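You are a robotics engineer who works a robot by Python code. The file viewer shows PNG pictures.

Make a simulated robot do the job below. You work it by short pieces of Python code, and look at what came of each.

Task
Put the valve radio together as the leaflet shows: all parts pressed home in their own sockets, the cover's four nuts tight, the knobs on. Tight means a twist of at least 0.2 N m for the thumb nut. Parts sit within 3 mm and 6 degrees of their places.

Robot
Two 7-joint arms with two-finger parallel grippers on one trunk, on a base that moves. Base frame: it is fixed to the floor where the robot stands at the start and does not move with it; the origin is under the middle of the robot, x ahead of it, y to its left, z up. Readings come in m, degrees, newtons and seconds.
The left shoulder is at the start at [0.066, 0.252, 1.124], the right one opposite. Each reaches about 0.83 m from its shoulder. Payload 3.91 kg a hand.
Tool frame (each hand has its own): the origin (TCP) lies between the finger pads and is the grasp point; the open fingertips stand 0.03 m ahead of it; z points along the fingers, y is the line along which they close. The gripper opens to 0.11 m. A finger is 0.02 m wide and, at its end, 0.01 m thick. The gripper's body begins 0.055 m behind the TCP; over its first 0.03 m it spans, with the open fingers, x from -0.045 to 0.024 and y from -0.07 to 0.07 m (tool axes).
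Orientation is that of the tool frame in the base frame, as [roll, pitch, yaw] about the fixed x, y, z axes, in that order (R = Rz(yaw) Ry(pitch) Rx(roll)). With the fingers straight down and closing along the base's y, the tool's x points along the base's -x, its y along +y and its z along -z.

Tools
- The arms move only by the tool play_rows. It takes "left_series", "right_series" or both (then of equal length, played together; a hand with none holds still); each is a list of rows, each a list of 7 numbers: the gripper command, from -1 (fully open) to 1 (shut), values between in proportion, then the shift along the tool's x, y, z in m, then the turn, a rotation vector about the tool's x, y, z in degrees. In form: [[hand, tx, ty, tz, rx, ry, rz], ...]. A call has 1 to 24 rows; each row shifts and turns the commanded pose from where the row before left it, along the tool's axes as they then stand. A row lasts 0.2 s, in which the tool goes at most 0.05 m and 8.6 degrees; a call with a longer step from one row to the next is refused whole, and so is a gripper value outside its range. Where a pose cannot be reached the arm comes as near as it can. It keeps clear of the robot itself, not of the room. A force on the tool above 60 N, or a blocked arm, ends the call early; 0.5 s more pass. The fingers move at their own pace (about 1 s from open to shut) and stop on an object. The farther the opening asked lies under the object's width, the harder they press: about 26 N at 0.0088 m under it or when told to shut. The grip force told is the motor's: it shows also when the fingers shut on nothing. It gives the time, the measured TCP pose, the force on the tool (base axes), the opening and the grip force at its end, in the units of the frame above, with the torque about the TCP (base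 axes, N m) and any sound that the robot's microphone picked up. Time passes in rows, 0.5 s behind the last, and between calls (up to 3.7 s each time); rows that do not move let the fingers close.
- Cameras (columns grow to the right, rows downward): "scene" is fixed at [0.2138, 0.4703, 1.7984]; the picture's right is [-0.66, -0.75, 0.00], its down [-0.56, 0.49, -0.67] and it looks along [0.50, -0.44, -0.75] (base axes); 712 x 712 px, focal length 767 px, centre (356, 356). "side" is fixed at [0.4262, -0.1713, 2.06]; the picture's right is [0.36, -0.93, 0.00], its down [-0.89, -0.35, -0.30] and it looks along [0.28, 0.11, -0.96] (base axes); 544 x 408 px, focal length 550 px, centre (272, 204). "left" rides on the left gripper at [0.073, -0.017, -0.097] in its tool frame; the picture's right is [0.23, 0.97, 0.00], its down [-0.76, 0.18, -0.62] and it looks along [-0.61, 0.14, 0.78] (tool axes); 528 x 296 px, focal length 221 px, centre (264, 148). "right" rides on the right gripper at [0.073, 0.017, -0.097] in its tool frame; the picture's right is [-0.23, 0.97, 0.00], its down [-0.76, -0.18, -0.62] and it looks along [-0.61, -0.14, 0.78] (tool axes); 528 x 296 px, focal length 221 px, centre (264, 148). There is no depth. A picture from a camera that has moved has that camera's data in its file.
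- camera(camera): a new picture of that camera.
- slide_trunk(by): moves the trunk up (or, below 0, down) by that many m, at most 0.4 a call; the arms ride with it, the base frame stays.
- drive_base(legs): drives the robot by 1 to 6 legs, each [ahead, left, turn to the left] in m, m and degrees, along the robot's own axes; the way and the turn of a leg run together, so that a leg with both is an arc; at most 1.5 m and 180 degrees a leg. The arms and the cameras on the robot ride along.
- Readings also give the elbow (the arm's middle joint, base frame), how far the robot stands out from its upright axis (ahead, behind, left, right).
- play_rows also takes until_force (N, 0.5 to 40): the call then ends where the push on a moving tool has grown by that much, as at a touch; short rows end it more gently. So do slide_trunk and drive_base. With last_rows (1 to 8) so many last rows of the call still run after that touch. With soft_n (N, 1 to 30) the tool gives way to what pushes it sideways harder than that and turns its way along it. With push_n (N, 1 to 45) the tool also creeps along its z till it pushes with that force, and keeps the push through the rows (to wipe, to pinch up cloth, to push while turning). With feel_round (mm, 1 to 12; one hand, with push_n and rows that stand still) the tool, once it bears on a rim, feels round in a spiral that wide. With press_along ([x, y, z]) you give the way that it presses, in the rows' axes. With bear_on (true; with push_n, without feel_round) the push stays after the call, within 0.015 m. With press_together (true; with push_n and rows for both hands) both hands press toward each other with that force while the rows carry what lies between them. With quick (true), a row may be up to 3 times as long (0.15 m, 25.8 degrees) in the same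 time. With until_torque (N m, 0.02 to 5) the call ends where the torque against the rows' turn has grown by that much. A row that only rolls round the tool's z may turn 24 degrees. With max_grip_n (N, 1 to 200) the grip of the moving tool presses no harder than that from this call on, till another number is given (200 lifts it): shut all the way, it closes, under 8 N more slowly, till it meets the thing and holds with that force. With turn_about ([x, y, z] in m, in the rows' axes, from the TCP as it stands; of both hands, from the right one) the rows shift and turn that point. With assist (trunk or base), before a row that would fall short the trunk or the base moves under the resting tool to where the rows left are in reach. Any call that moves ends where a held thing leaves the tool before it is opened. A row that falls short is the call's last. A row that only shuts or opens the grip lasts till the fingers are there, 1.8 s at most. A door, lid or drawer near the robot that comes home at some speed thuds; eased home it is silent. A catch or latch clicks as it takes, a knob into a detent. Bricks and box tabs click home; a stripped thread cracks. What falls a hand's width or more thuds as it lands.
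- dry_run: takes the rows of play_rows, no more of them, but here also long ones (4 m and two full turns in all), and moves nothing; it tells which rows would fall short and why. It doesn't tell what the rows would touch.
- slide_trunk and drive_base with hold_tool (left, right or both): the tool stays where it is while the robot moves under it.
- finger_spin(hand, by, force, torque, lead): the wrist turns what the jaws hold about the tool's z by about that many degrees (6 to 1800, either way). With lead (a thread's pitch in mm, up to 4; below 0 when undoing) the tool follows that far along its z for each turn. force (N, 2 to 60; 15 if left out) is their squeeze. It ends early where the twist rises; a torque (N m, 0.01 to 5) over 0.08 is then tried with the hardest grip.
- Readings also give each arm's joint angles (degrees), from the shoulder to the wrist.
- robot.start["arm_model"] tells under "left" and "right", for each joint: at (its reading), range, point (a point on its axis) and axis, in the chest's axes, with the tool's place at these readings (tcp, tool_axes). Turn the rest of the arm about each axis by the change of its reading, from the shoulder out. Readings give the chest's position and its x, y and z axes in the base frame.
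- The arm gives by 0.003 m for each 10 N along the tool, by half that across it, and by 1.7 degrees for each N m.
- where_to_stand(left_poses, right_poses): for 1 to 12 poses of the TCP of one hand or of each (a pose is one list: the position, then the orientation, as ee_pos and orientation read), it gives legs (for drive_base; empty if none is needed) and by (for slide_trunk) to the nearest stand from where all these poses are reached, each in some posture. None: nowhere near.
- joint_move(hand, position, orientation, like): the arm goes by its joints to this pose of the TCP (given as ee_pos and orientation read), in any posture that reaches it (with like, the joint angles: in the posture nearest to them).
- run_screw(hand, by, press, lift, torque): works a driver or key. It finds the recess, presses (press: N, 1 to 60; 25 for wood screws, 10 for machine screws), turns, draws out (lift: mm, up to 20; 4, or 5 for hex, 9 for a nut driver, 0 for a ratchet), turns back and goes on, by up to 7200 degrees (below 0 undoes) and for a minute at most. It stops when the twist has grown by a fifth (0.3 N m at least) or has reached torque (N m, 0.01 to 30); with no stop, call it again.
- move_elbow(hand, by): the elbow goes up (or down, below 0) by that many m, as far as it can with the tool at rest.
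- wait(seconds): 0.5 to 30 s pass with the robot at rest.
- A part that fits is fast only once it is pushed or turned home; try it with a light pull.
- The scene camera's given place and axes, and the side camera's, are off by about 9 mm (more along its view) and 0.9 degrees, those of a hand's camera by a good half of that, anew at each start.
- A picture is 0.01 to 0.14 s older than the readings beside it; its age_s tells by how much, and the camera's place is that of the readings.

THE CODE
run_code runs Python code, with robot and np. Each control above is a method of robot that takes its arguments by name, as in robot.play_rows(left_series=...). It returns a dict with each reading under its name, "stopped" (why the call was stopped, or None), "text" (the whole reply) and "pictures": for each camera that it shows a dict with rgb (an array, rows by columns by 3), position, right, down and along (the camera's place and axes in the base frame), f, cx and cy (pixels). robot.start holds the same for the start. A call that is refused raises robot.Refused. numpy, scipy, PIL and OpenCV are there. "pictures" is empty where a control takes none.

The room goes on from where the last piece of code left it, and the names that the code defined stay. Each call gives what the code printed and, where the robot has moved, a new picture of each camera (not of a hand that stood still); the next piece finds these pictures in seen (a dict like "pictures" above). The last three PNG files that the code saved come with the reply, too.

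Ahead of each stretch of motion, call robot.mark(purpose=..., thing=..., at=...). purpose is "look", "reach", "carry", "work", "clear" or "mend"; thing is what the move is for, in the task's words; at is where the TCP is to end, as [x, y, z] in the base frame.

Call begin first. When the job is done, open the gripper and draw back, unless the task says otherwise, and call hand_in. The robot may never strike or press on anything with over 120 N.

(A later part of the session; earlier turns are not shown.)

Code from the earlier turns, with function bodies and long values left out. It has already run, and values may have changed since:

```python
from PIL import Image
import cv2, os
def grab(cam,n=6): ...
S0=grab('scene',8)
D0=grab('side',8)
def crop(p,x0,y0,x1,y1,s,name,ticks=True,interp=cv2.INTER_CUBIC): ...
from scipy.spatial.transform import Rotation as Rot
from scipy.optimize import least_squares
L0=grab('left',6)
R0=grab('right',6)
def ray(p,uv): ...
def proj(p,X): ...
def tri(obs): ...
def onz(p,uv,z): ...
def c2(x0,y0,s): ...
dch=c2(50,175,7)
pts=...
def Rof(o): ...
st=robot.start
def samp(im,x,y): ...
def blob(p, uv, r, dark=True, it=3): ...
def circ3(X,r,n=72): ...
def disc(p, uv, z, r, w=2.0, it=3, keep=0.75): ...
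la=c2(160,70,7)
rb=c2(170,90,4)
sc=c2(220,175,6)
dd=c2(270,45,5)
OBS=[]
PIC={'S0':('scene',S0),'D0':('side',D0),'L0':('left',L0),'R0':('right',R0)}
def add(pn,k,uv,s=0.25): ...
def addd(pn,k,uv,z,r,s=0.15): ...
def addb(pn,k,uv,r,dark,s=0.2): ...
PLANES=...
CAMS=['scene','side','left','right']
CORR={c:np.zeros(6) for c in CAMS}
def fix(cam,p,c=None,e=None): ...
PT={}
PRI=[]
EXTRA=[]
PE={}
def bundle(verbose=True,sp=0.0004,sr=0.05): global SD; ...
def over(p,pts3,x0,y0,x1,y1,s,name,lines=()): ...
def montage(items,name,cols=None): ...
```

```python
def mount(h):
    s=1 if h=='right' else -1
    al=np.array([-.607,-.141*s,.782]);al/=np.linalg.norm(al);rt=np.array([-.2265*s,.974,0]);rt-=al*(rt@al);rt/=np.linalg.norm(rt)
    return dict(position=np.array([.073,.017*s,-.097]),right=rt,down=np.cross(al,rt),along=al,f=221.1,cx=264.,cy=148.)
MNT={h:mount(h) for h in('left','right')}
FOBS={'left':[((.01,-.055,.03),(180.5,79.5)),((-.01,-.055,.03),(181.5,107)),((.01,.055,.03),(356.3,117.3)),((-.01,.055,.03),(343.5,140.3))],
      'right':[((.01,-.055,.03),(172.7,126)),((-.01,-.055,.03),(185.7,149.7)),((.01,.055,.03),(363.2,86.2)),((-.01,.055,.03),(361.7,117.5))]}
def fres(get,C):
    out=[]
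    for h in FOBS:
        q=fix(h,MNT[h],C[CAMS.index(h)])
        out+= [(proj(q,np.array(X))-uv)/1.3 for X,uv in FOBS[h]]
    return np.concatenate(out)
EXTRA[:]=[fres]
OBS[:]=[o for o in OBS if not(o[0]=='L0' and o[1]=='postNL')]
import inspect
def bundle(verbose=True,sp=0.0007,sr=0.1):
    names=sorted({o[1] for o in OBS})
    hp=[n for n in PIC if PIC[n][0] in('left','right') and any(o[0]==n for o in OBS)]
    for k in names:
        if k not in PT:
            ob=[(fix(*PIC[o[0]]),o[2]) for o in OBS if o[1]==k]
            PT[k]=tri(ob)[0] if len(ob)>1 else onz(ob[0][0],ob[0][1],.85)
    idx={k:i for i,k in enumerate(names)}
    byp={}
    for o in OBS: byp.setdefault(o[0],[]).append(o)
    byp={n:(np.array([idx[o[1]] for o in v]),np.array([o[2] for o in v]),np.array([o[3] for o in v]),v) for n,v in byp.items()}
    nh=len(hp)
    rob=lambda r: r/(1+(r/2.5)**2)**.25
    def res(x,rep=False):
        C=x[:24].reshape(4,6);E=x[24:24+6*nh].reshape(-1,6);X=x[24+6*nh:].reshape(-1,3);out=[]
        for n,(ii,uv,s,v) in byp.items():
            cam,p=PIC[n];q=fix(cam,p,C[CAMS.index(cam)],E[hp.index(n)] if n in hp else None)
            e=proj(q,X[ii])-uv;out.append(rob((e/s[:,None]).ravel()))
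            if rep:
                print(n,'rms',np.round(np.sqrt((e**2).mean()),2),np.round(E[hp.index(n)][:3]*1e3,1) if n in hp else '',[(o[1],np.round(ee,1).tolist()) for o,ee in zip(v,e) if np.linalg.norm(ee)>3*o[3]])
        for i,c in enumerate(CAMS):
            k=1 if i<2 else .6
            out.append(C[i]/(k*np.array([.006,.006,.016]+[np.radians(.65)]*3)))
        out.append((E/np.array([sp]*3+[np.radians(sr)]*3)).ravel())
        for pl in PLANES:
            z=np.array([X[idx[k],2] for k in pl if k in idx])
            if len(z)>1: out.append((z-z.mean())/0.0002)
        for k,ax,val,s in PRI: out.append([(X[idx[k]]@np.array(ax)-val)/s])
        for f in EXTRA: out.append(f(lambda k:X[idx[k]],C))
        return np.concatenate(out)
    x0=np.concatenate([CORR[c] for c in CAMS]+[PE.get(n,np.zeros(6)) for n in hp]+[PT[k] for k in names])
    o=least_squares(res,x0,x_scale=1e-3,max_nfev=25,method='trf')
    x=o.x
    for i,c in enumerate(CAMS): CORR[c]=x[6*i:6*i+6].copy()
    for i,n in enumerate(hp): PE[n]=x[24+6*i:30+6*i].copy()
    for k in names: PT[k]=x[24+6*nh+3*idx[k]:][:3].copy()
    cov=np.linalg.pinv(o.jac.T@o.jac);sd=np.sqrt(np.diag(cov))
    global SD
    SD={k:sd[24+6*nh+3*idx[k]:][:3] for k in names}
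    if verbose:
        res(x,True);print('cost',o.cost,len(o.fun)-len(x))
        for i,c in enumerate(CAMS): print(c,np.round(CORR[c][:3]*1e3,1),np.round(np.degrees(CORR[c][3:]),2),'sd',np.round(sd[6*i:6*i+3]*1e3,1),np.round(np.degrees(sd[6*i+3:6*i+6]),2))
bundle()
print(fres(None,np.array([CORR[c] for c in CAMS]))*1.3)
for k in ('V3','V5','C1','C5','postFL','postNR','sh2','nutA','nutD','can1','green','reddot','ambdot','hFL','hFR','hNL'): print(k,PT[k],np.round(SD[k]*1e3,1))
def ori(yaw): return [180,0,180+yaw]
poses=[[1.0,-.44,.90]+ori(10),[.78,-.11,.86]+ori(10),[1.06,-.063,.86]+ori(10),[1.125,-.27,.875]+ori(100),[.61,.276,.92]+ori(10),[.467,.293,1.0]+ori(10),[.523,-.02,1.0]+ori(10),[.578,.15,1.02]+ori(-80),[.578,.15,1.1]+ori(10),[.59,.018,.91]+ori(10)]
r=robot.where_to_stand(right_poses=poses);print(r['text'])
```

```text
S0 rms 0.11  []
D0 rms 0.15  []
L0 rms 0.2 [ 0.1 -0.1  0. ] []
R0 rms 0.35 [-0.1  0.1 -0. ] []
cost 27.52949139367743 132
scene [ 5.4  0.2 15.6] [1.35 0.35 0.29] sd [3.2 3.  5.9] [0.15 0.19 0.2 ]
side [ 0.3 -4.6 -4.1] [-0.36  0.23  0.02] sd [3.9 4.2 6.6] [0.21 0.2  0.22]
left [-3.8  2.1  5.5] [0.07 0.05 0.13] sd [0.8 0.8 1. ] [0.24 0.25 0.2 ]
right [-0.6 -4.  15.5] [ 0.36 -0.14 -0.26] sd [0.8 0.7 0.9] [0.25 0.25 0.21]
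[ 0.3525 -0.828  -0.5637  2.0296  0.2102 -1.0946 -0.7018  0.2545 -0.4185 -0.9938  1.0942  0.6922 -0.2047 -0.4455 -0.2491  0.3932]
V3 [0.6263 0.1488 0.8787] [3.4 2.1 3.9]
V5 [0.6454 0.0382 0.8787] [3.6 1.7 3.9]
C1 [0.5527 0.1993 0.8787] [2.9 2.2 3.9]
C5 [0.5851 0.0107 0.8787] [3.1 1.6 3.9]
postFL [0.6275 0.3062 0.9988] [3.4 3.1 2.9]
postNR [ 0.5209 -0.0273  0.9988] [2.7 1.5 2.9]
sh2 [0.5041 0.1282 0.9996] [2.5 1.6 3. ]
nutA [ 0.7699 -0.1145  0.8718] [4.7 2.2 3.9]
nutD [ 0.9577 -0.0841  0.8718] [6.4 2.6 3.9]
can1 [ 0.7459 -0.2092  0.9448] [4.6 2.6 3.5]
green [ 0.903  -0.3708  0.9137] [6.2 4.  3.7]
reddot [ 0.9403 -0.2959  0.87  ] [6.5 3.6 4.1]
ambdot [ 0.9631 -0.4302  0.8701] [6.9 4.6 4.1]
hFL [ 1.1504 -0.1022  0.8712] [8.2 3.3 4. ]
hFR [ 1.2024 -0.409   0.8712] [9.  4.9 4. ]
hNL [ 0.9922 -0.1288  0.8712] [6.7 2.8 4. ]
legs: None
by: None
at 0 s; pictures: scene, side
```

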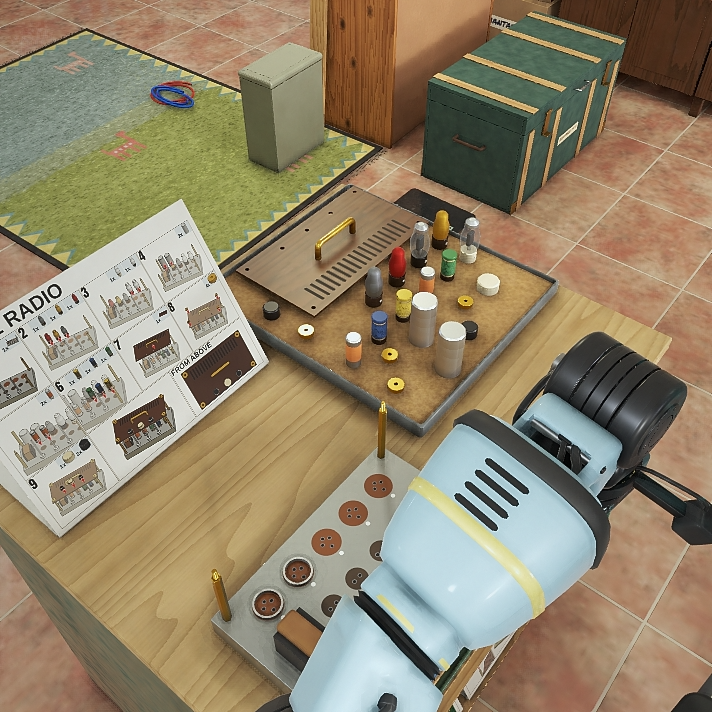

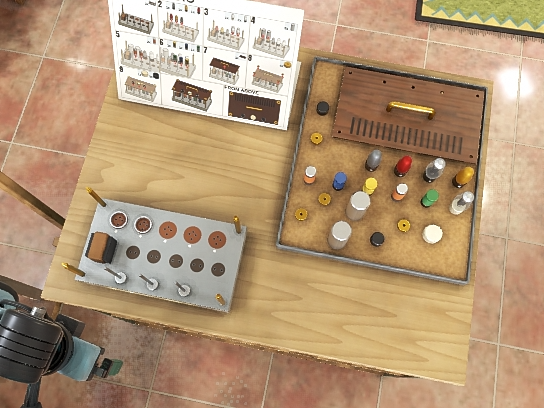

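```python
for k in sorted(PT): print(k,PT[k])
def ws(name,**kw):
    r=robot.where_to_stand(**kw);print(name,r['legs'],r['by'],r['text'].replace('\n',' | '))
o=ori(10)
amb=[.975,-.428,.94]+o; red=[.953,-.294,.94]+o; v1=[.607,.259,.95]+o; v1h=[.607,.259,1.08]+o; v5=[.645,.038,.95]+o
ws('amb',right_poses=[amb]);ws('red',right_poses=[red]);ws('v1',right_poses=[v1]);ws('v1 left',left_poses=[v1])
ws('amb+v1',right_poses=[amb,v1]);ws('amb+v1+v1h',right_poses=[amb,v1,v1h,v5])
ws('cover',right_poses=[[1.097,-.269,.92]+ori(100)]);ws('cover',right_poses=[[1.097,-.269,.92]+ori(-80)])
ws('cover both',right_poses=[[1.097,-.269,.92]+ori(100),[.574,.139,1.04]+ori(-80)])
ws('cover both2',right_poses=[[1.097,-.269,.92]+ori(-80),[.574,.139,1.04]+ori(100)])
ws('nuts',right_poses=[[.467,.28,1.02]+o,[.521,-.027,1.02]+o,[.628,.306,1.02]+o,[.958,-.084,.89]+o,[.83,-.34,.89]+o])
for uv in ((42,298),(465,385),(493,81),(100,100)): print('table',onz(fix('side',D0),uv,.848))
```

```text
C1 [0.5527 0.1993 0.8787]
C2 [0.5608 0.1529 0.8787]
C3 [0.5691 0.1035 0.8787]
C4 [0.5771 0.0569 0.8787]
C5 [0.5851 0.0107 0.8787]
V3 [0.6263 0.1488 0.8787]
V4 [0.6358 0.0934 0.8787]
V5 [0.6454 0.0382 0.8787]
ambdot [ 0.9631 -0.4302  0.8701]
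blackA [ 0.7771 -0.2916  0.8782]
blackB [ 1.0366 -0.0714  0.8782]
blue [ 0.8689 -0.1692  0.9137]
can1 [ 0.7459 -0.2092  0.9448]
can2 [ 0.8229 -0.2253  0.9448]
capA [ 0.8568 -0.1021  0.9181]
capB [ 0.8916 -0.3038  0.9181]
clrdot [ 0.9507 -0.3631  0.8713]
cornerFL [0.6377 0.3236 0.8787]
cornerNL [0.4523 0.2905 0.8787]
cornerNR [ 0.5083 -0.0447  0.8787]
cream [ 0.834  -0.4042  0.8762]
d1 [0.5819 0.2551 0.8787]
d2 [0.5916 0.1995 0.8787]
d3 [0.6011 0.1444 0.8787]
d4 [0.6106 0.0892 0.8787]
d5 [0.6202 0.0338 0.8787]
green [ 0.903  -0.3708  0.9137]
greydot [ 0.9281 -0.2285  0.8701]
hFL [ 1.1504 -0.1022  0.8712]
hFR [ 1.2024 -0.409   0.8712]
hNL [ 0.9922 -0.1288  0.8712]
hNR [ 1.0447 -0.436   0.8712]
hk1 [ 1.157  -0.1876  0.8712]
hk2 [ 1.1684 -0.257   0.8712]
hk3 [ 1.1802 -0.3263  0.8712]
nutA [ 0.7699 -0.1145  0.8718]
nutB [ 0.8234 -0.1518  0.8718]
nutC [ 0.8287 -0.3387  0.8718]
nutD [ 0.9577 -0.0841  0.8718]
postFL [0.6275 0.3062 0.9988]
postFR [0.6807 0.0006 0.9988]
postNL [0.469  0.2781 0.9988]
postNR [ 0.5209 -0.0273  0.9988]
pot1 [0.4924 0.1976 0.8882]
pot2 [0.5041 0.1281 0.8882]
pot3 [0.5163 0.059  0.8882]
reddot [ 0.9403 -0.2959  0.87  ]
ring1 [0.607  0.2595 0.8829]
ring2 [0.6169 0.204  0.8829]
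sh1 [0.492  0.1977 0.9995]
sh2 [0.5041 0.1282 0.9996]
sh3 [0.5152 0.0588 0.9995]
yellow [ 0.8801 -0.2367  0.9137]
amb [[0.225, -0.45, 0.0], [0.0, 0.0, 60.0]] 0.0 legs: [[0.225, -0.45, 0.0], [0.0, 0.0, 60.0]] | by: 0.0
red [[0.15, -0.15, 0.0], [0.0, 0.0, 60.0]] 0.0 legs: [[0.15, -0.15, 0.0], [0.0, 0.0, 60.0]] | by: 0.0
v1 [[0.0, 0.0, 60.0]] 0.0 legs: [[0.0, 0.0, 60.0]] | by: 0.0
v1 left [[0.075, 0.0, 0.0]] 0.0 legs: [[0.075, 0.0, 0.0]] | by: 0.0
amb+v1 [[0.15, -0.15, 0.0], [0.0, 0.0, 60.0]] 0.0 legs: [[0.15, -0.15, 0.0], [0.0, 0.0, 60.0]] | by: 0.0
amb+v1+v1h [[0.15, -0.15, 0.0], [0.0, 0.0, 60.0]] 0.0 legs: [[0.15, -0.15, 0.0], [0.0, 0.0, 60.0]] | by: 0.0
cover [[0.825, -0.825, 0.0], [0.0, 0.0, 90.0]] 0.0 legs: [[0.825, -0.825, 0.0], [0.0, 0.0, 90.0]] | by: 0.0
cover [[0.825, -0.825, 0.0], [0.0, 0.0, 90.0]] 0.0 legs: [[0.825, -0.825, 0.0], [0.0, 0.0, 90.0]] | by: 0.0
cover both None None legs: None | by: None
cover both2 None None legs: None | by: None
nuts [[0.15, 0.0, 0.0], [0.0, 0.0, 60.0]] -0.2 legs: [[0.15, 0.0, 0.0], [0.0, 0.0, 60.0]] | by: -0.2
table [0.3915 0.3514 0.848 ]
table [ 0.5506 -0.564   0.848 ]
table [ 1.2717 -0.4386  0.848 ]
table [0.8712 0.4473 0.848 ]
at 0 s; pictures: scene, side
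```

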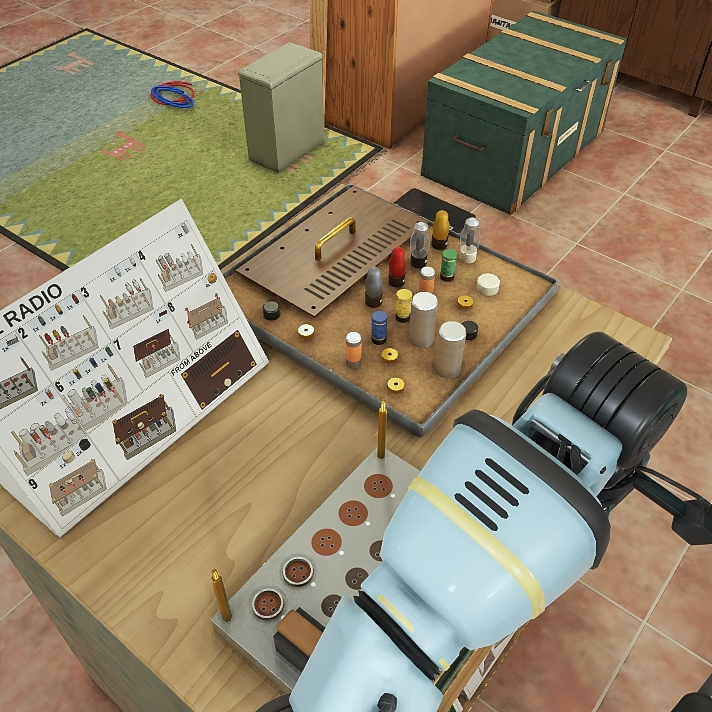

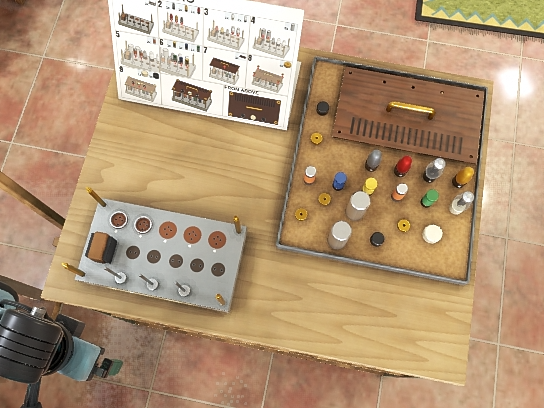

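```python
AM=robot.start['arm_model']
def fk(h,q,full=False):
    m=AM[h];R=np.eye(3);t=np.zeros(3);Ps=[];As=[]
    for i in range(7):
        a=np.array(m['axis'][i]);a=a/np.linalg.norm(a);p=np.array(m['point'][i])
        Ps.append(R@p+t);As.append(R@a)
        Ri=Rot.from_rotvec(a*np.radians(q[i]-m['at'][i])).as_matrix()
        t=t+R@(p-Ri@p);R=R@Ri
    tcp=R@np.array(m['tcp'])+t;Rt=R@np.array(m['tool_axes']).T
    return (tcp,Rt,np.array(Ps),np.array(As)) if full else (tcp,Rt)
def Rz(d): return Rot.from_euler('z',d,degrees=True).as_matrix()
def chest(x,y,hd,cp=(0.0465,-0.004,1.1332),bow=27.89):
    return np.array([x,y,0])+Rz(hd)@np.array(cp),Rz(hd)@Rot.from_euler('y',bow,degrees=True).as_matrix()
def ik(h,ch,pos,R,q0,it=60,mg=3):
    c,Rc=ch;pt=Rc.T@(np.array(pos)-c);Rt=Rc.T@R;q=np.array(q0,float);rg=np.array(AM[h]['range']);lo,hi=rg[:,0]+mg,rg[:,1]-mg
    for i in range(it):
        t,Rr,Ps,As=fk(h,q,True)
        e=np.r_[pt-t,0.2*Rot.from_matrix(Rt@Rr.T).as_rotvec()]
        if np.linalg.norm(e)<1e-4: break
        J=np.r_[np.cross(As,t-Ps).T,0.2*As.T]
        act=np.ones(7)
        for k in range(3):
            Ja=J*act;dq=Ja.T@np.linalg.solve(Ja@Ja.T+2e-4*np.eye(6),e)
            bad=((q<=lo+1e-6)&(dq<0))|((q>=hi-1e-6)&(dq>0))
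            if not bad.any(): break
            act[bad]=0
        dq=np.degrees(dq);dq*=min(1,15/np.abs(dq).max());q=np.clip(q+dq,lo,hi)
    return q,np.linalg.norm(e),c+Rc@Ps[3]
def Rd(yaw): return Rof([180,0,180+yaw])
ch0=chest(.0015,.004,0);t,R=fk('right',st['right_joint angles']);print(ch0[0]+ch0[1]@t,ch0[1]@R)
def follow(h,ch,q,wps,n=6):
    t,R=fk(h,q);p0=ch[0]+ch[1]@t;R=ch[1]@R;y0=np.degrees(np.arctan2(-R[1,0],-R[0,0]));out=[]
    for nm,p,y in wps:
        y0=y0 if out else y+((y0-y+180)%360-180);mx=0
        for s in np.linspace(0,1,n+1)[1:]:
            q,e,el=ik(h,ch,p0+(np.array(p)-p0)*s,Rd(y0+(y-y0)*s),q,25);mx=max(mx,e)
        p0,y0=np.array(p),y;out.append((nm,np.round(q).astype(int).tolist(),round(e*1e3,1),round(mx*1e3,1),np.round(el,2).tolist()))
    return out,q
wps=[('redh',[.953,-.294,1.08],10),('red',[.953,-.294,.94],10),('v1h',[.607,.259,1.08],10),('v1',[.607,.259,.95],10),('ambh',[.975,-.428,1.06],10),('amb',[.975,-.428,.94],10),('c5',[.585,.01,.94],10),
('cov',[1.097,-.269,.92],100),('covp',[.574,.139,1.05],-80),('NL',[.469,.278,1.03],10),('NR',[.521,-.027,1.03],10),('blackB',[1.037,-.071,.895],10),('cov',[1.097,-.269,.92],-80),('covp',[.574,.139,1.05],100)]
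for stand in ((.17,-.17,60),(.18,-.25,70),(.19,-.28,85)):
    print(stand)
    o,q=follow('right',chest(*stand),st['right_joint angles'],wps)
    for x in o: print('  ',x)
crop(D0,0,260,240,408,5,'a.png')
```

```text
[ 0.2642 -0.1384  1.1548] [[-1.      0.      0.0014]
 [ 0.0001  1.     -0.0006]
 [-0.0014 -0.0006 -1.    ]]
(0.17, -0.17, 60)
   ('redh', [92, 100, -44, 73, -92, 111, -156], np.float64(0.0), np.float64(49.6), [0.7, -0.43, 1.16])
   ('red', [89, 105, -70, 79, -82, 84, -155], np.float64(0.0), np.float64(0.0), [0.69, -0.45, 1.16])
   ('v1h', [123, 23, -72, 72, -92, 111, -81], np.float64(0.0), np.float64(0.0), [0.67, -0.02, 1.16])
   ('v1', [111, 27, -76, 78, -98, 99, -80], np.float64(0.0), np.float64(0.0), [0.69, -0.04, 1.09])
   ('ambh', [86, 112, -53, 64, -85, 98, -169], np.float64(26.0), np.float64(26.0), [0.67, -0.47, 1.16])
   ('amb', [113, 110, -87, 68, -90, 88, -169], np.float64(18.0), np.float64(23.4), [0.66, -0.48, 1.13])
   ('c5', [114, 66, -84, 135, -90, 93, -60], np.float64(0.0), np.float64(0.0), [0.76, -0.25, 1.11])
   ('cov', [-47, 123, -40, 20, -152, -77, -108], np.float64(26.6), np.float64(120.7), [0.76, -0.27, 1.11])
   ('covp', [-19, 144, 54, 108, -59, 75, 16], np.float64(0.1), np.float64(134.1), [0.69, -0.14, 1.31])
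   ('NL', [-47, 144, 85, 97, -79, 80, -54], np.float64(125.5), np.float64(125.5), [0.72, -0.08, 1.15])
   ('NR', [-37, 120, 86, 141, -66, 92, -49], np.float64(12.2), np.float64(80.0), [0.75, -0.23, 1.2])
   ('blackB', [-63, 124, 75, 25, -76, 83, -162], np.float64(0.1), np.float64(0.1), [0.75, -0.19, 1.11])
   ('cov', [-62, 117, 30, 5, -29, 82, -102], np.float64(27.5), np.float64(27.5), [0.76, -0.27, 1.13])
   ('covp', [-56, 144, 84, 5, -36, 112, -169], np.float64(424.4), np.float64(424.4), [0.72, -0.08, 1.15])
(0.18, -0.25, 70)
   ('redh', [100, 110, -55, 79, -87, 109, -148], np.float64(0.1), np.float64(64.4), [0.72, -0.46, 1.17])
   ('red', [102, 113, -81, 86, -83, 84, -148], np.float64(0.0), np.float64(0.0), [0.71, -0.48, 1.16])
   ('v1h', [123, 25, -71, 62, -96, 111, -84], np.float64(0.0), np.float64(0.0), [0.66, -0.03, 1.16])
   ('v1', [111, 29, -74, 69, -100, 99, -82], np.float64(0.0), np.float64(0.0), [0.67, -0.04, 1.1])
   ('ambh', [105, 118, -64, 68, -90, 106, -169], np.float64(2.4), np.float64(2.4), [0.69, -0.5, 1.17])
   ('amb', [115, 120, -88, 72, -88, 89, -168], np.float64(0.0), np.float64(1.1), [0.68, -0.51, 1.13])
   ('c5', [114, 68, -85, 131, -90, 92, -57], np.float64(0.0), np.float64(0.0), [0.77, -0.23, 1.12])
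   ('cov', [-59, 113, -49, 6, -133, -85, -102], np.float64(9.2), np.float64(110.6), [0.78, -0.26, 1.13])
   ('covp', [-55, 144, 19, 5, -161, -112, 125], np.float64(314.9), np.float64(314.9), [0.71, -0.08, 1.13])
   ('NL', [-58, 144, 27, 5, -161, -112, 36], np.float64(422.8), np.float64(422.8), [0.71, -0.07, 1.1])
   ('NR', [-61, 144, 10, 5, -161, -112, 30], np.float64(392.2), np.float64(403.2), [0.72, -0.09, 1.1])
   ('blackB', [-63, 130, -18, 5, -161, -86, 8], np.float64(11.2), np.float64(318.1), [0.76, -0.17, 1.09])
   ('cov', [-53, 115, -49, 14, -139, -82, 76], np.float64(9.0), np.float64(9.6), [0.78, -0.28, 1.11])
   ('covp', [5, 144, 2, 123, -161, -16, -66], np.float64(152.5), np.float64(152.5), [0.67, -0.22, 1.36])
(0.19, -0.28, 85)
   ('redh', [107, 130, -64, 81, -86, 108, -152], np.float64(0.0), np.float64(36.3), [0.71, -0.45, 1.17])
   ('red', [119, 133, -89, 87, -91, 92, -151], np.float64(0.0), np.float64(0.0), [0.7, -0.47, 1.12])
   ('v1h', [123, 47, -72, 76, -92, 112, -76], np.float64(0.0), np.float64(0.0), [0.7, -0.01, 1.16])
   ('v1', [110, 51, -76, 82, -96, 98, -75], np.float64(0.0), np.float64(0.0), [0.71, -0.03, 1.1])
   ('ambh', [115, 136, -66, 69, -97, 110, -169], np.float64(18.3), np.float64(18.3), [0.67, -0.48, 1.19])
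   ('amb', [119, 140, -88, 73, -93, 91, -169], np.float64(10.3), np.float64(16.8), [0.67, -0.49, 1.14])
   ('c5', [150, 88, -121, 139, -89, 90, -54], np.float64(0.0), np.float64(4.4), [0.78, -0.23, 1.13])
   ('cov', [-34, 96, -65, 11, -143, -84, -106], np.float64(3.1), np.float64(59.8), [0.78, -0.25, 1.12])
   ('covp', [15, 144, -17, 124, -161, -22, 117], np.float64(137.3), np.float64(137.3), [0.66, -0.17, 1.38])
   ('NL', [-7, 144, 10, 110, -161, -18, 39], np.float64(161.6), np.float64(161.6), [0.66, -0.08, 1.33])
   ('NR', [22, 144, -31, 141, -161, -21, 20], np.float64(145.6), np.float64(151.2), [0.66, -0.2, 1.38])
   ('blackB', [-27, 123, -48, 47, -161, -63, -2], np.float64(0.0), np.float64(120.0), [0.75, -0.12, 1.2])
   ('cov', [-30, 96, -64, 11, -147, -83, 74], np.float64(3.2), np.float64(3.2), [0.78, -0.25, 1.12])
   ('covp', [15, 144, -17, 124, -161, -22, -63], np.float64(137.3), np.float64(137.3), [0.66, -0.17, 1.38])
at 0 s; pictures: a.png
```

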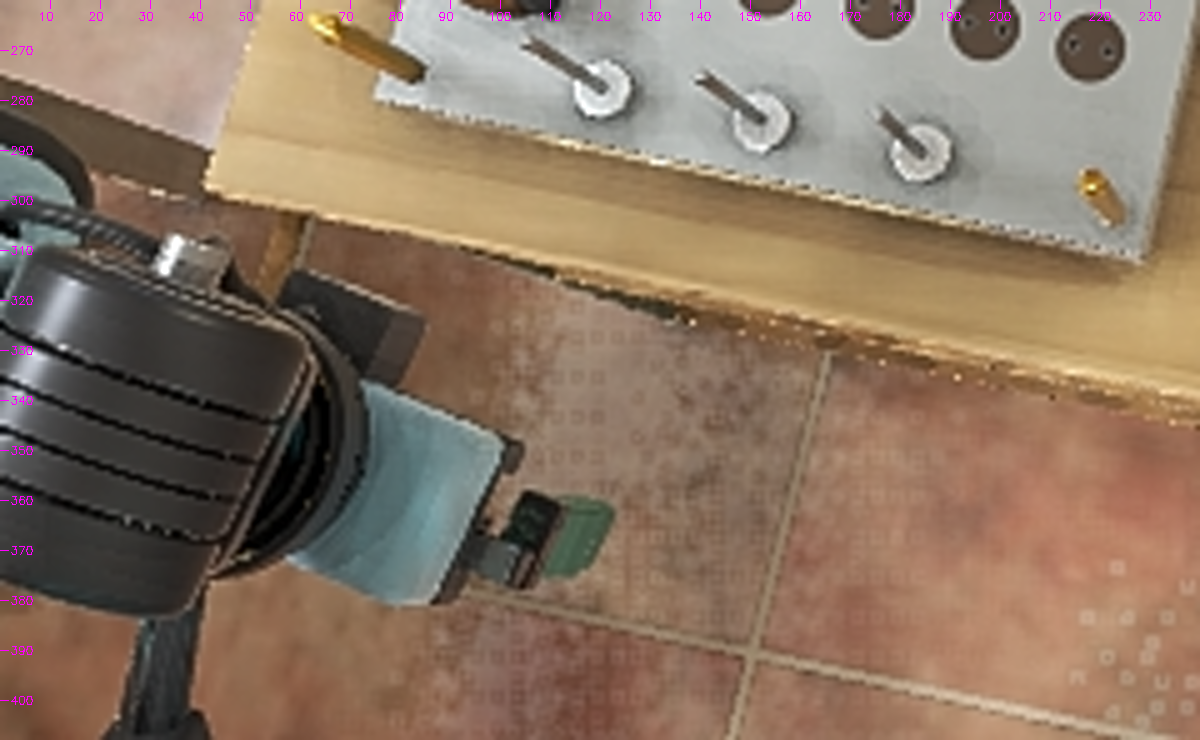

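```python
import time
A_=np.array([np.cos(np.radians(9.8)),np.sin(np.radians(9.8)),0]);B_=np.array([-A_[1],A_[0],0]);Z_=np.array([0,0,1.])
def ab(a,b,z): return a*A_+b*B_+z*Z_
def toab(X): return np.array([X@A_,X@B_,X[2]])
t0=time.time()
for a in (.95,.99,1.02,1.035):
    for b in (-.45,-.3,-.15,0):
        r=robot.where_to_stand(right_poses=[list(ab(a,b,.92))+ori(-80)])
        if r['legs']:
            L=np.array(r['legs']);s=L.sum(0);print(a,b,r['legs'],r['by'],'a=',round(toab(np.array([s[0]+.0015,s[1]+.004,0]))[0],3))
        else: print(a,b,r['legs'])
print(time.time()-t0)
for k in ('V3','C1','C5','postFL','postNR','sh2','hFL','hNR','blackB','nutD','ambdot'): print(k,toab(PT[k]))
crop(S0,560,560,712,712,6,'a.png')
```

```text
0.95 -0.45 [[0.225, -0.45, 0.0], [0.0, 0.0, 90.0]] 0.0 a= 0.147
0.95 -0.3 [[0.15, -0.075, 0.0], [0.0, 0.0, 60.0]] 0.0 a= 0.137
0.95 -0.15 [[0.15, 0.0, 0.0], [0.0, 0.0, 60.0]] 0.0 a= 0.15
0.95 0 [[0.15, 0.0, 0.0], [0.0, 0.0, 90.0]] 0.0 a= 0.15
0.99 -0.45 [[0.825, -0.825, 0.0], [0.0, 0.0, 90.0]] 0.0 a= 0.675
0.99 -0.3 [[0.225, -0.45, 0.0], [0.0, 0.0, 90.0]] 0.0 a= 0.147
0.99 -0.15 [[0.9, 0.75, 0.0]] 0.0 a= 1.017
0.99 0 [[0.9, 0.75, 0.0]] 0.0 a= 1.017
1.02 -0.45 [[0.825, -0.825, 0.0], [0.0, 0.0, 90.0]] 0.0 a= 0.675
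1.02 -0.3 None
1.02 -0.15 [[0.9, 0.75, 0.0]] 0.0 a= 1.017
1.02 0 [[0.9, 0.75, 0.0]] 0.0 a= 1.017
1.035 -0.45 [[0.825, -0.825, 0.0], [0.0, 0.0, 90.0]] 0.0 a= 0.675
1.035 -0.3 None
1.035 -0.15 [[0.9, 0.75, 0.0]] 0.0 a= 1.017
1.035 0 [[0.9, 0.75, 0.0]] 0.0 a= 1.017
6.213576555252075
V3 [0.6425 0.04   0.8787]
C1 [0.5786 0.1023 0.8787]
C5 [ 0.5784 -0.0891  0.8787]
postFL [0.6704 0.195  0.9988]
postNR [ 0.5087 -0.1155  0.9988]
sh2 [0.5186 0.0405 0.9996]
hFL [ 1.1162 -0.2966  0.8712]
hNR [ 0.9552 -0.6075  0.8712]
blackB [ 1.0093 -0.2468  0.8782]
nutD [ 0.9294 -0.2459  0.8718]
ambdot [ 0.8758 -0.5879  0.8701]
at 0 s; pictures: scene, side, a.png
```

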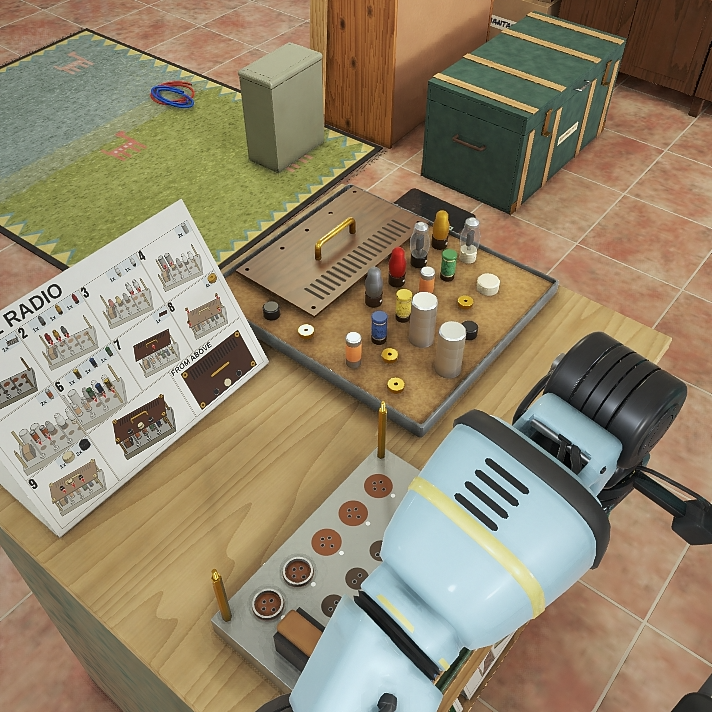

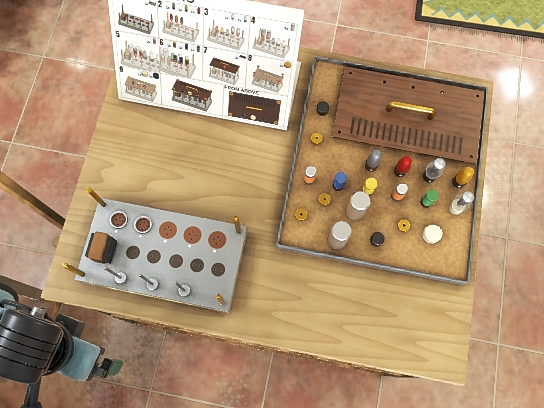

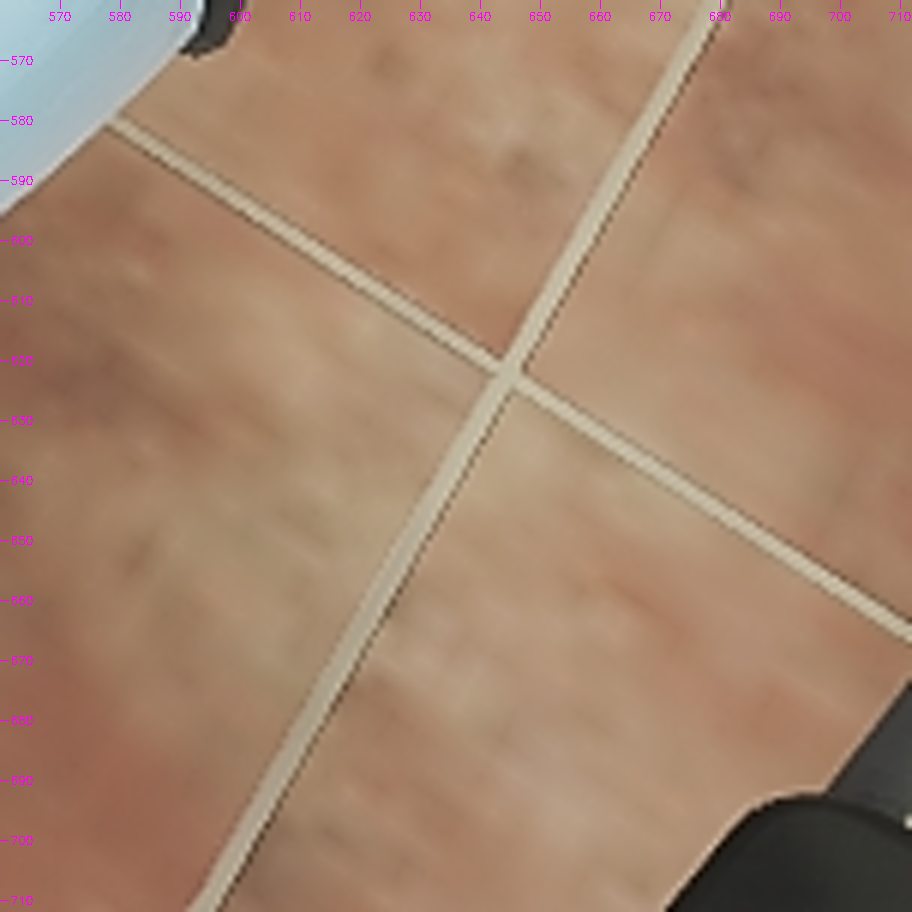

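```python
def rect(p,X,zr=(0.84,0.97),w=.03,s=5000,grid=True):
    # view of the upright plane through X that faces the camera
    d=np.array(X)-p['position'];d[2]=0;d/=np.linalg.norm(d);rt=np.array([d[1],-d[0],0])
    us=np.arange(-w,w,1/s);zs=np.arange(zr[1],zr[0],-1/s);U,Zz=np.meshgrid(us,zs)
    Q=np.array([X[0],X[1],0])+U[...,None]*rt+Zz[...,None]*Z_;uv=proj(p,Q).astype(np.float32)-.5
    im=cv2.remap(p['rgb'],uv[...,0],uv[...,1],cv2.INTER_CUBIC).copy()
    if grid:
        for z in np.arange(np.ceil(zr[0]*100)/100,zr[1],.01):
            y=int((zr[1]-z)*s);cv2.line(im,(0,y),(14,y),(255,0,255),1);cv2.putText(im,'%.2f'%z,(15,y+4),0,.35,(255,0,255),1)
        for u in np.arange(-.02,.021,.01):
            x=int((u+w)*s);cv2.line(im,(x,0),(x,12),(255,0,255),1)
        cv2.line(im,(int(w*s),0),(int(w*s),im.shape[0]),(0,255,255),1)
    return im
S=fix('scene',S0);D=fix('side',D0)
G={k:PT[k].copy() for k in ('blue','yellow','green','can1','can2','capA','capB','cream','blackA','blackB','nutA','nutB','nutC','nutD')}
for k,d in (('grey','greydot'),('red','reddot'),('clr','clrdot'),('amb','ambdot')): G[k]=PT[d]+A_*.0145
G['wht']=tri([(S,pts['whttop'][0]),(D,pts['whttop'][1])])[0];print(G['wht'],tri([(S,pts['clrtop'][0]),(D,pts['clrtop'][1])])[0],G['clr'])
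montage([rect(S,G[k]) for k in ('grey','red','amb','clr','wht','can1','blue','capA','nutA','cream')],'a.png',5)
montage([rect(S,G[k],(.84,.92)) for k in ('blackB','nutD')]+[rect(S,PT[k],(.95,1.03)) for k in ('postFL','postFR')],'b.png',4)
```

```text
[ 0.9151 -0.4377  0.9472] [ 0.9668 -0.36    0.9467] [ 0.965  -0.3607  0.8713]
at 0 s; pictures: a.png, b.png
```

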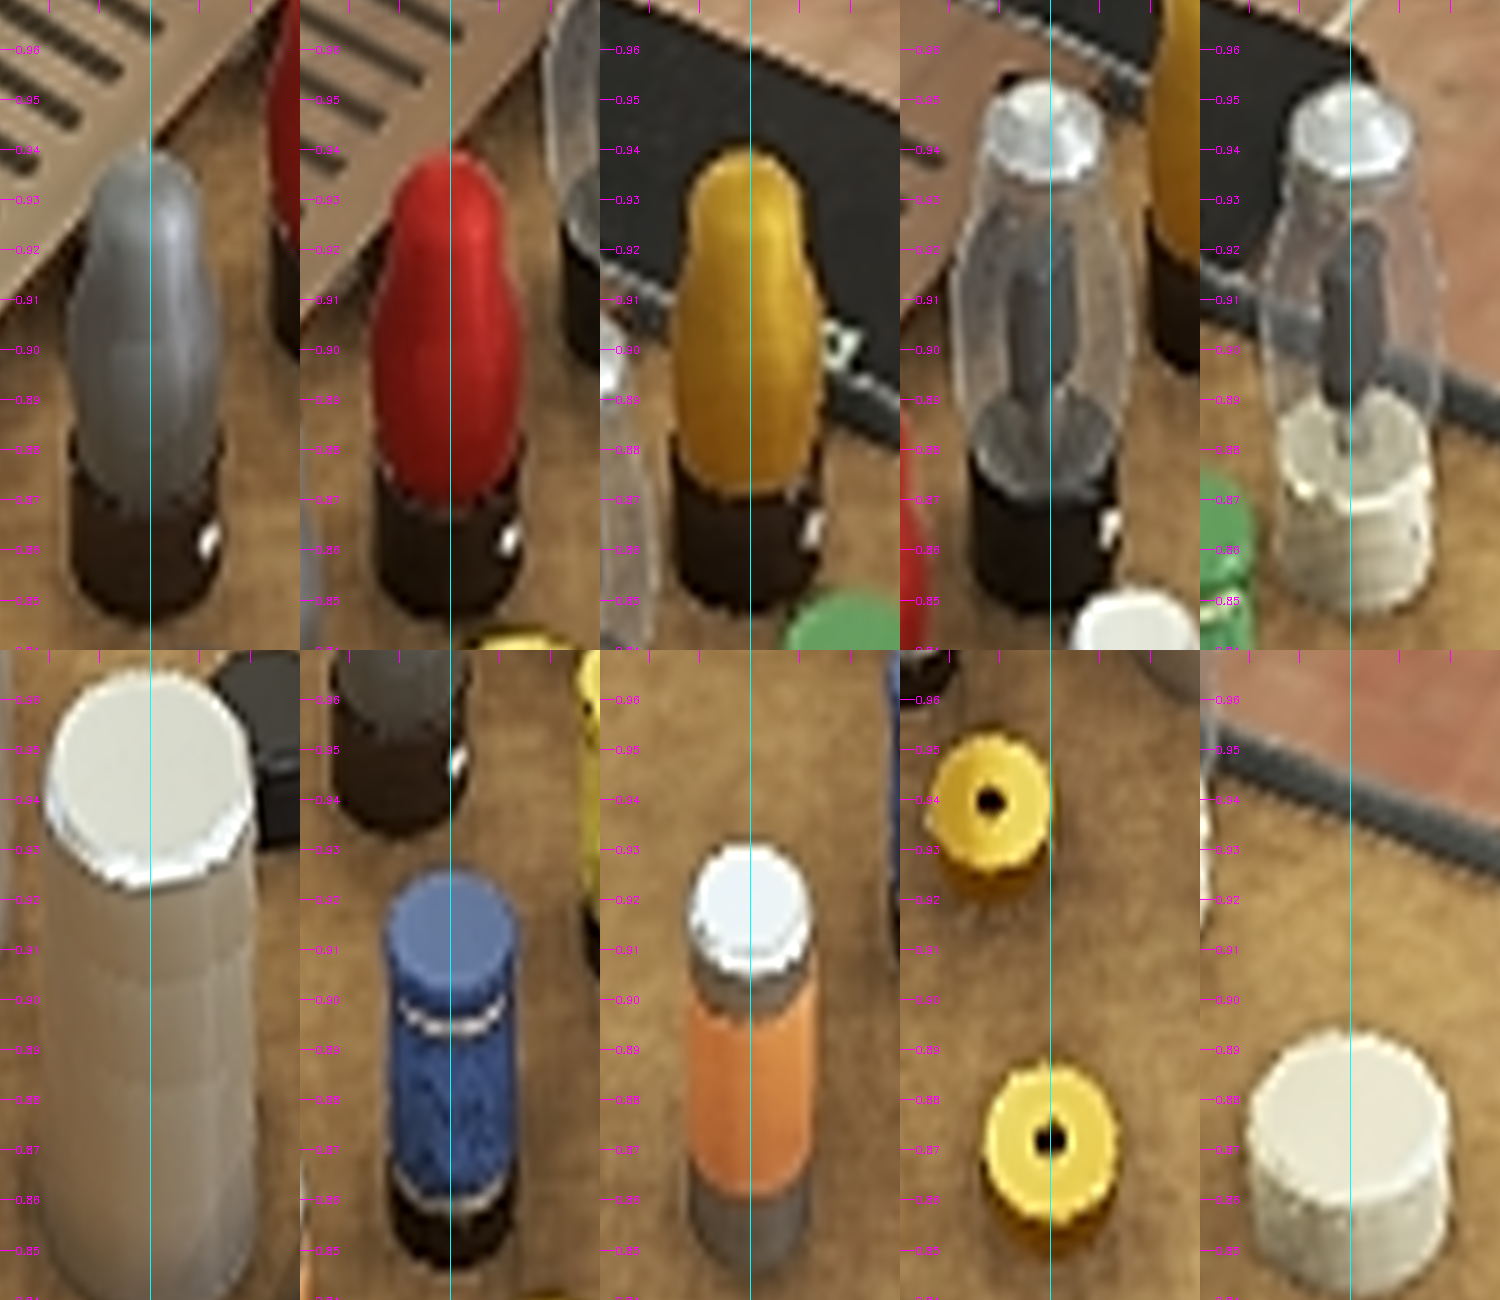

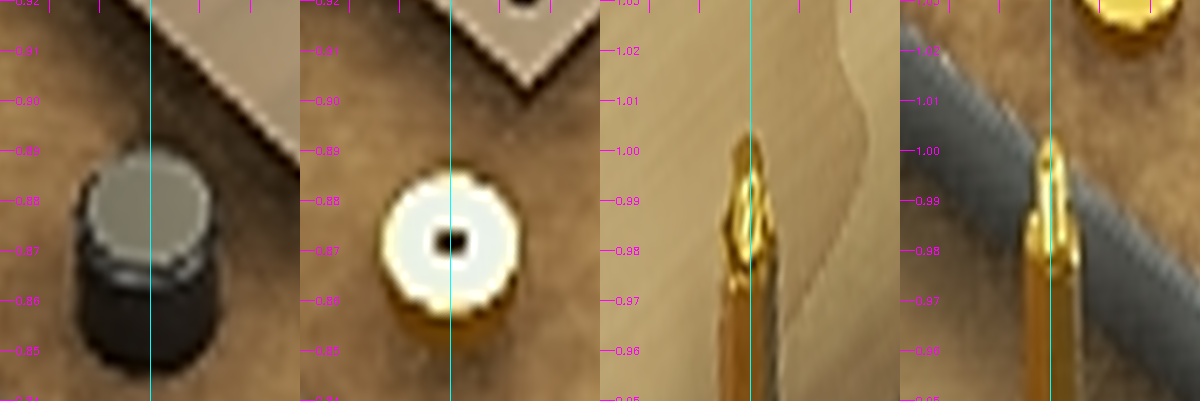

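```python
def leg(cur,goal):
    d=Rz(-cur[2])[:2,:2]@(np.array(goal[:2])-np.array(cur[:2]));th=np.radians(goal[2]-cur[2])
    if abs(th)<1e-4: return [float(d[0]),float(d[1]),0.]
    V=np.array([[np.sin(th),-(1-np.cos(th))],[1-np.cos(th),np.sin(th)]])/th
    v=np.linalg.solve(V,d);return [float(v[0]),float(v[1]),float(goal[2]-cur[2])]
g=ab(.145,-.225,0);L=leg(st['robot x, y, heading'],[g[0],g[1],60]);print(g,L)
robot.mark(purpose='reach',thing='red valve',at=[.44,-.04,1.157])
r=robot.drive_base(legs=[L]);print(r['text']);last=r
```

```text
[ 0.1812 -0.197   0.    ] [0.05769048529015288, -0.2764007466175333, 60.0]
t: 3.2
left_ee_pos: [0.264, 0.1509, 1.2036]
left_orientation: [-179.8, 0.0, -121.2]
left_wrist_force: [-0.1, -0.2, 0.1]
left_moment: [-0.01, 0.01, -0.02]
left_gripper_width: 0.1101
left_finger_force: 0.1
left_joint angles: [149.0, 31.3, -75.0, 110.7, 127.6, -107.1, 88.9]
left_elbow: [0.0036, 0.2726, 1.2833]
right_ee_pos: [0.4344, -0.0503, 1.1542]
right_orientation: [-179.9, 0.1, -121.2]
right_wrist_force: [0.6, 0.7, -0.2]
right_moment: [0.0, 0.01, -0.01]
right_gripper_width: 0.1099
right_finger_force: 0.1
right_joint angles: [128.1, 28.6, -49.3, 131.6, -49.8, 115.2, -64.3]
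right_elbow: [0.6994, -0.0967, 1.1978]
trunk travel left (down, up): [-0.388, 0.126]
robot x, y, heading: [0.1808, -0.2072, 58.8]
stands out: [0.439, 0.295, 0.469, 0.466]
chest position: [0.205, -0.1633, 1.1328]
chest axes: [[0.4585, 0.7557, -0.4677], [-0.8551, 0.5185, -0.0005], [0.2421, 0.4002, 0.8839]]
at 3 s; pictures: scene, right, left, side
```

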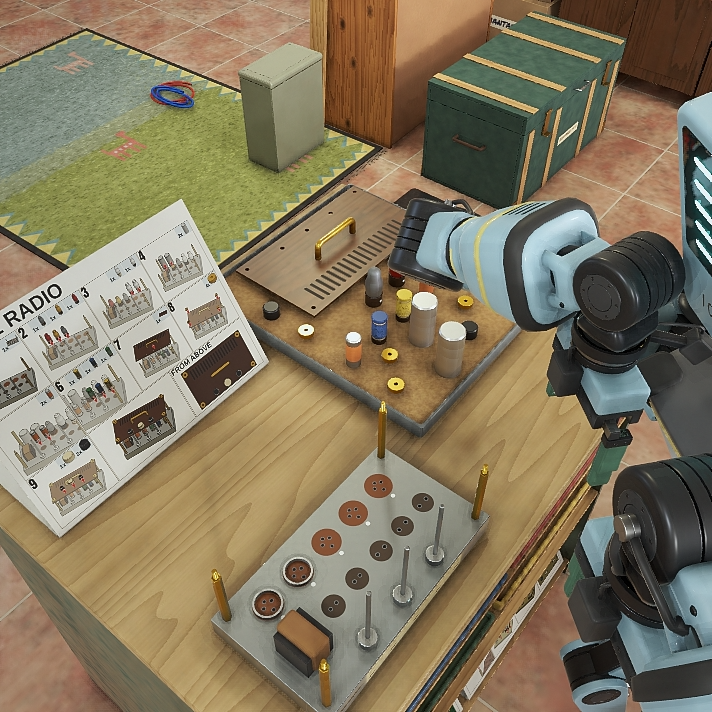

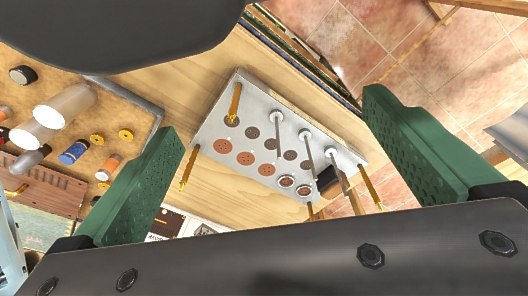

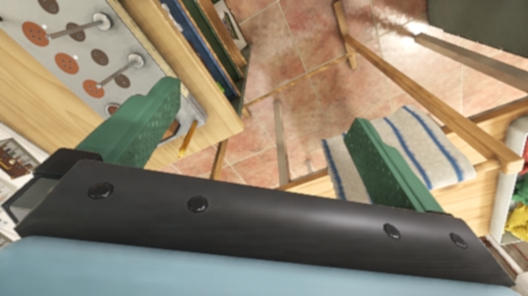

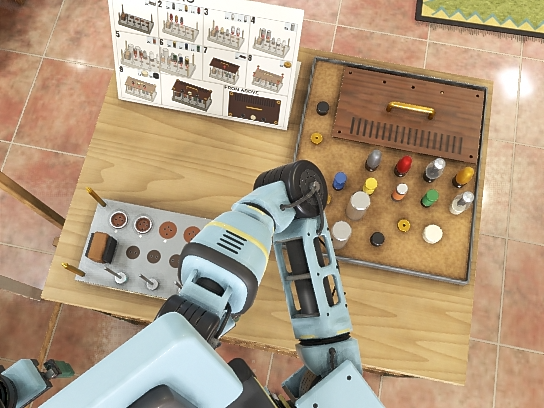

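```python
MLOG=[]
def logm(r,h,p):
    R=Rof(r[h+'_orientation']);t=np.array(r[h+'_ee_pos'])
    A=np.stack([p['right'],p['down'],p['along']],1);Am=np.stack([MNT[h][k] for k in('right','down','along')],1)
    e=(h,R.T@(p['position']-t),np.degrees(Rot.from_matrix(Am.T@R.T@A).as_rotvec()));MLOG.append(e);return e
S1=grab('scene',8);R1=grab('right',6);L1=grab('left',6)
print(logm(st,'right',R0),logm(st,'left',L0),logm(last,'right',R1),logm(last,'left',L1),sep='\n')
PIC.update(S1=('scene',S1),R1=('right',R1),L1=('left',L1))
ch={k:v for k,v in PT.items() if k[0] in 'VCdrs' and k!='reddot' or k[:2]=='po' or k[:3]=='cor'}
over(fix('scene',S1),ch,200,390,510,712,4,'a.png')
over(fix('right',R1),PT,0,50,400,230,4,'b.png')
over(fix('left',L1),ch,0,0,220,170,6,'c.png')
```

```text
('right', array([ 0.0736,  0.0169, -0.095 ]), array([ 0.0309, -0.1507,  0.0924]))
('left', array([ 0.0725, -0.0154, -0.0972]), array([ 0.0048, -0.2199, -0.0314]))
('right', array([ 0.0723,  0.0176, -0.0982]), array([ 0.0418, -0.0837, -0.0057]))
('left', array([ 0.0723, -0.0162, -0.0965]), array([-0.0027,  0.1176,  0.0722]))
at 3 s; pictures: a.png, b.png, c.png
```

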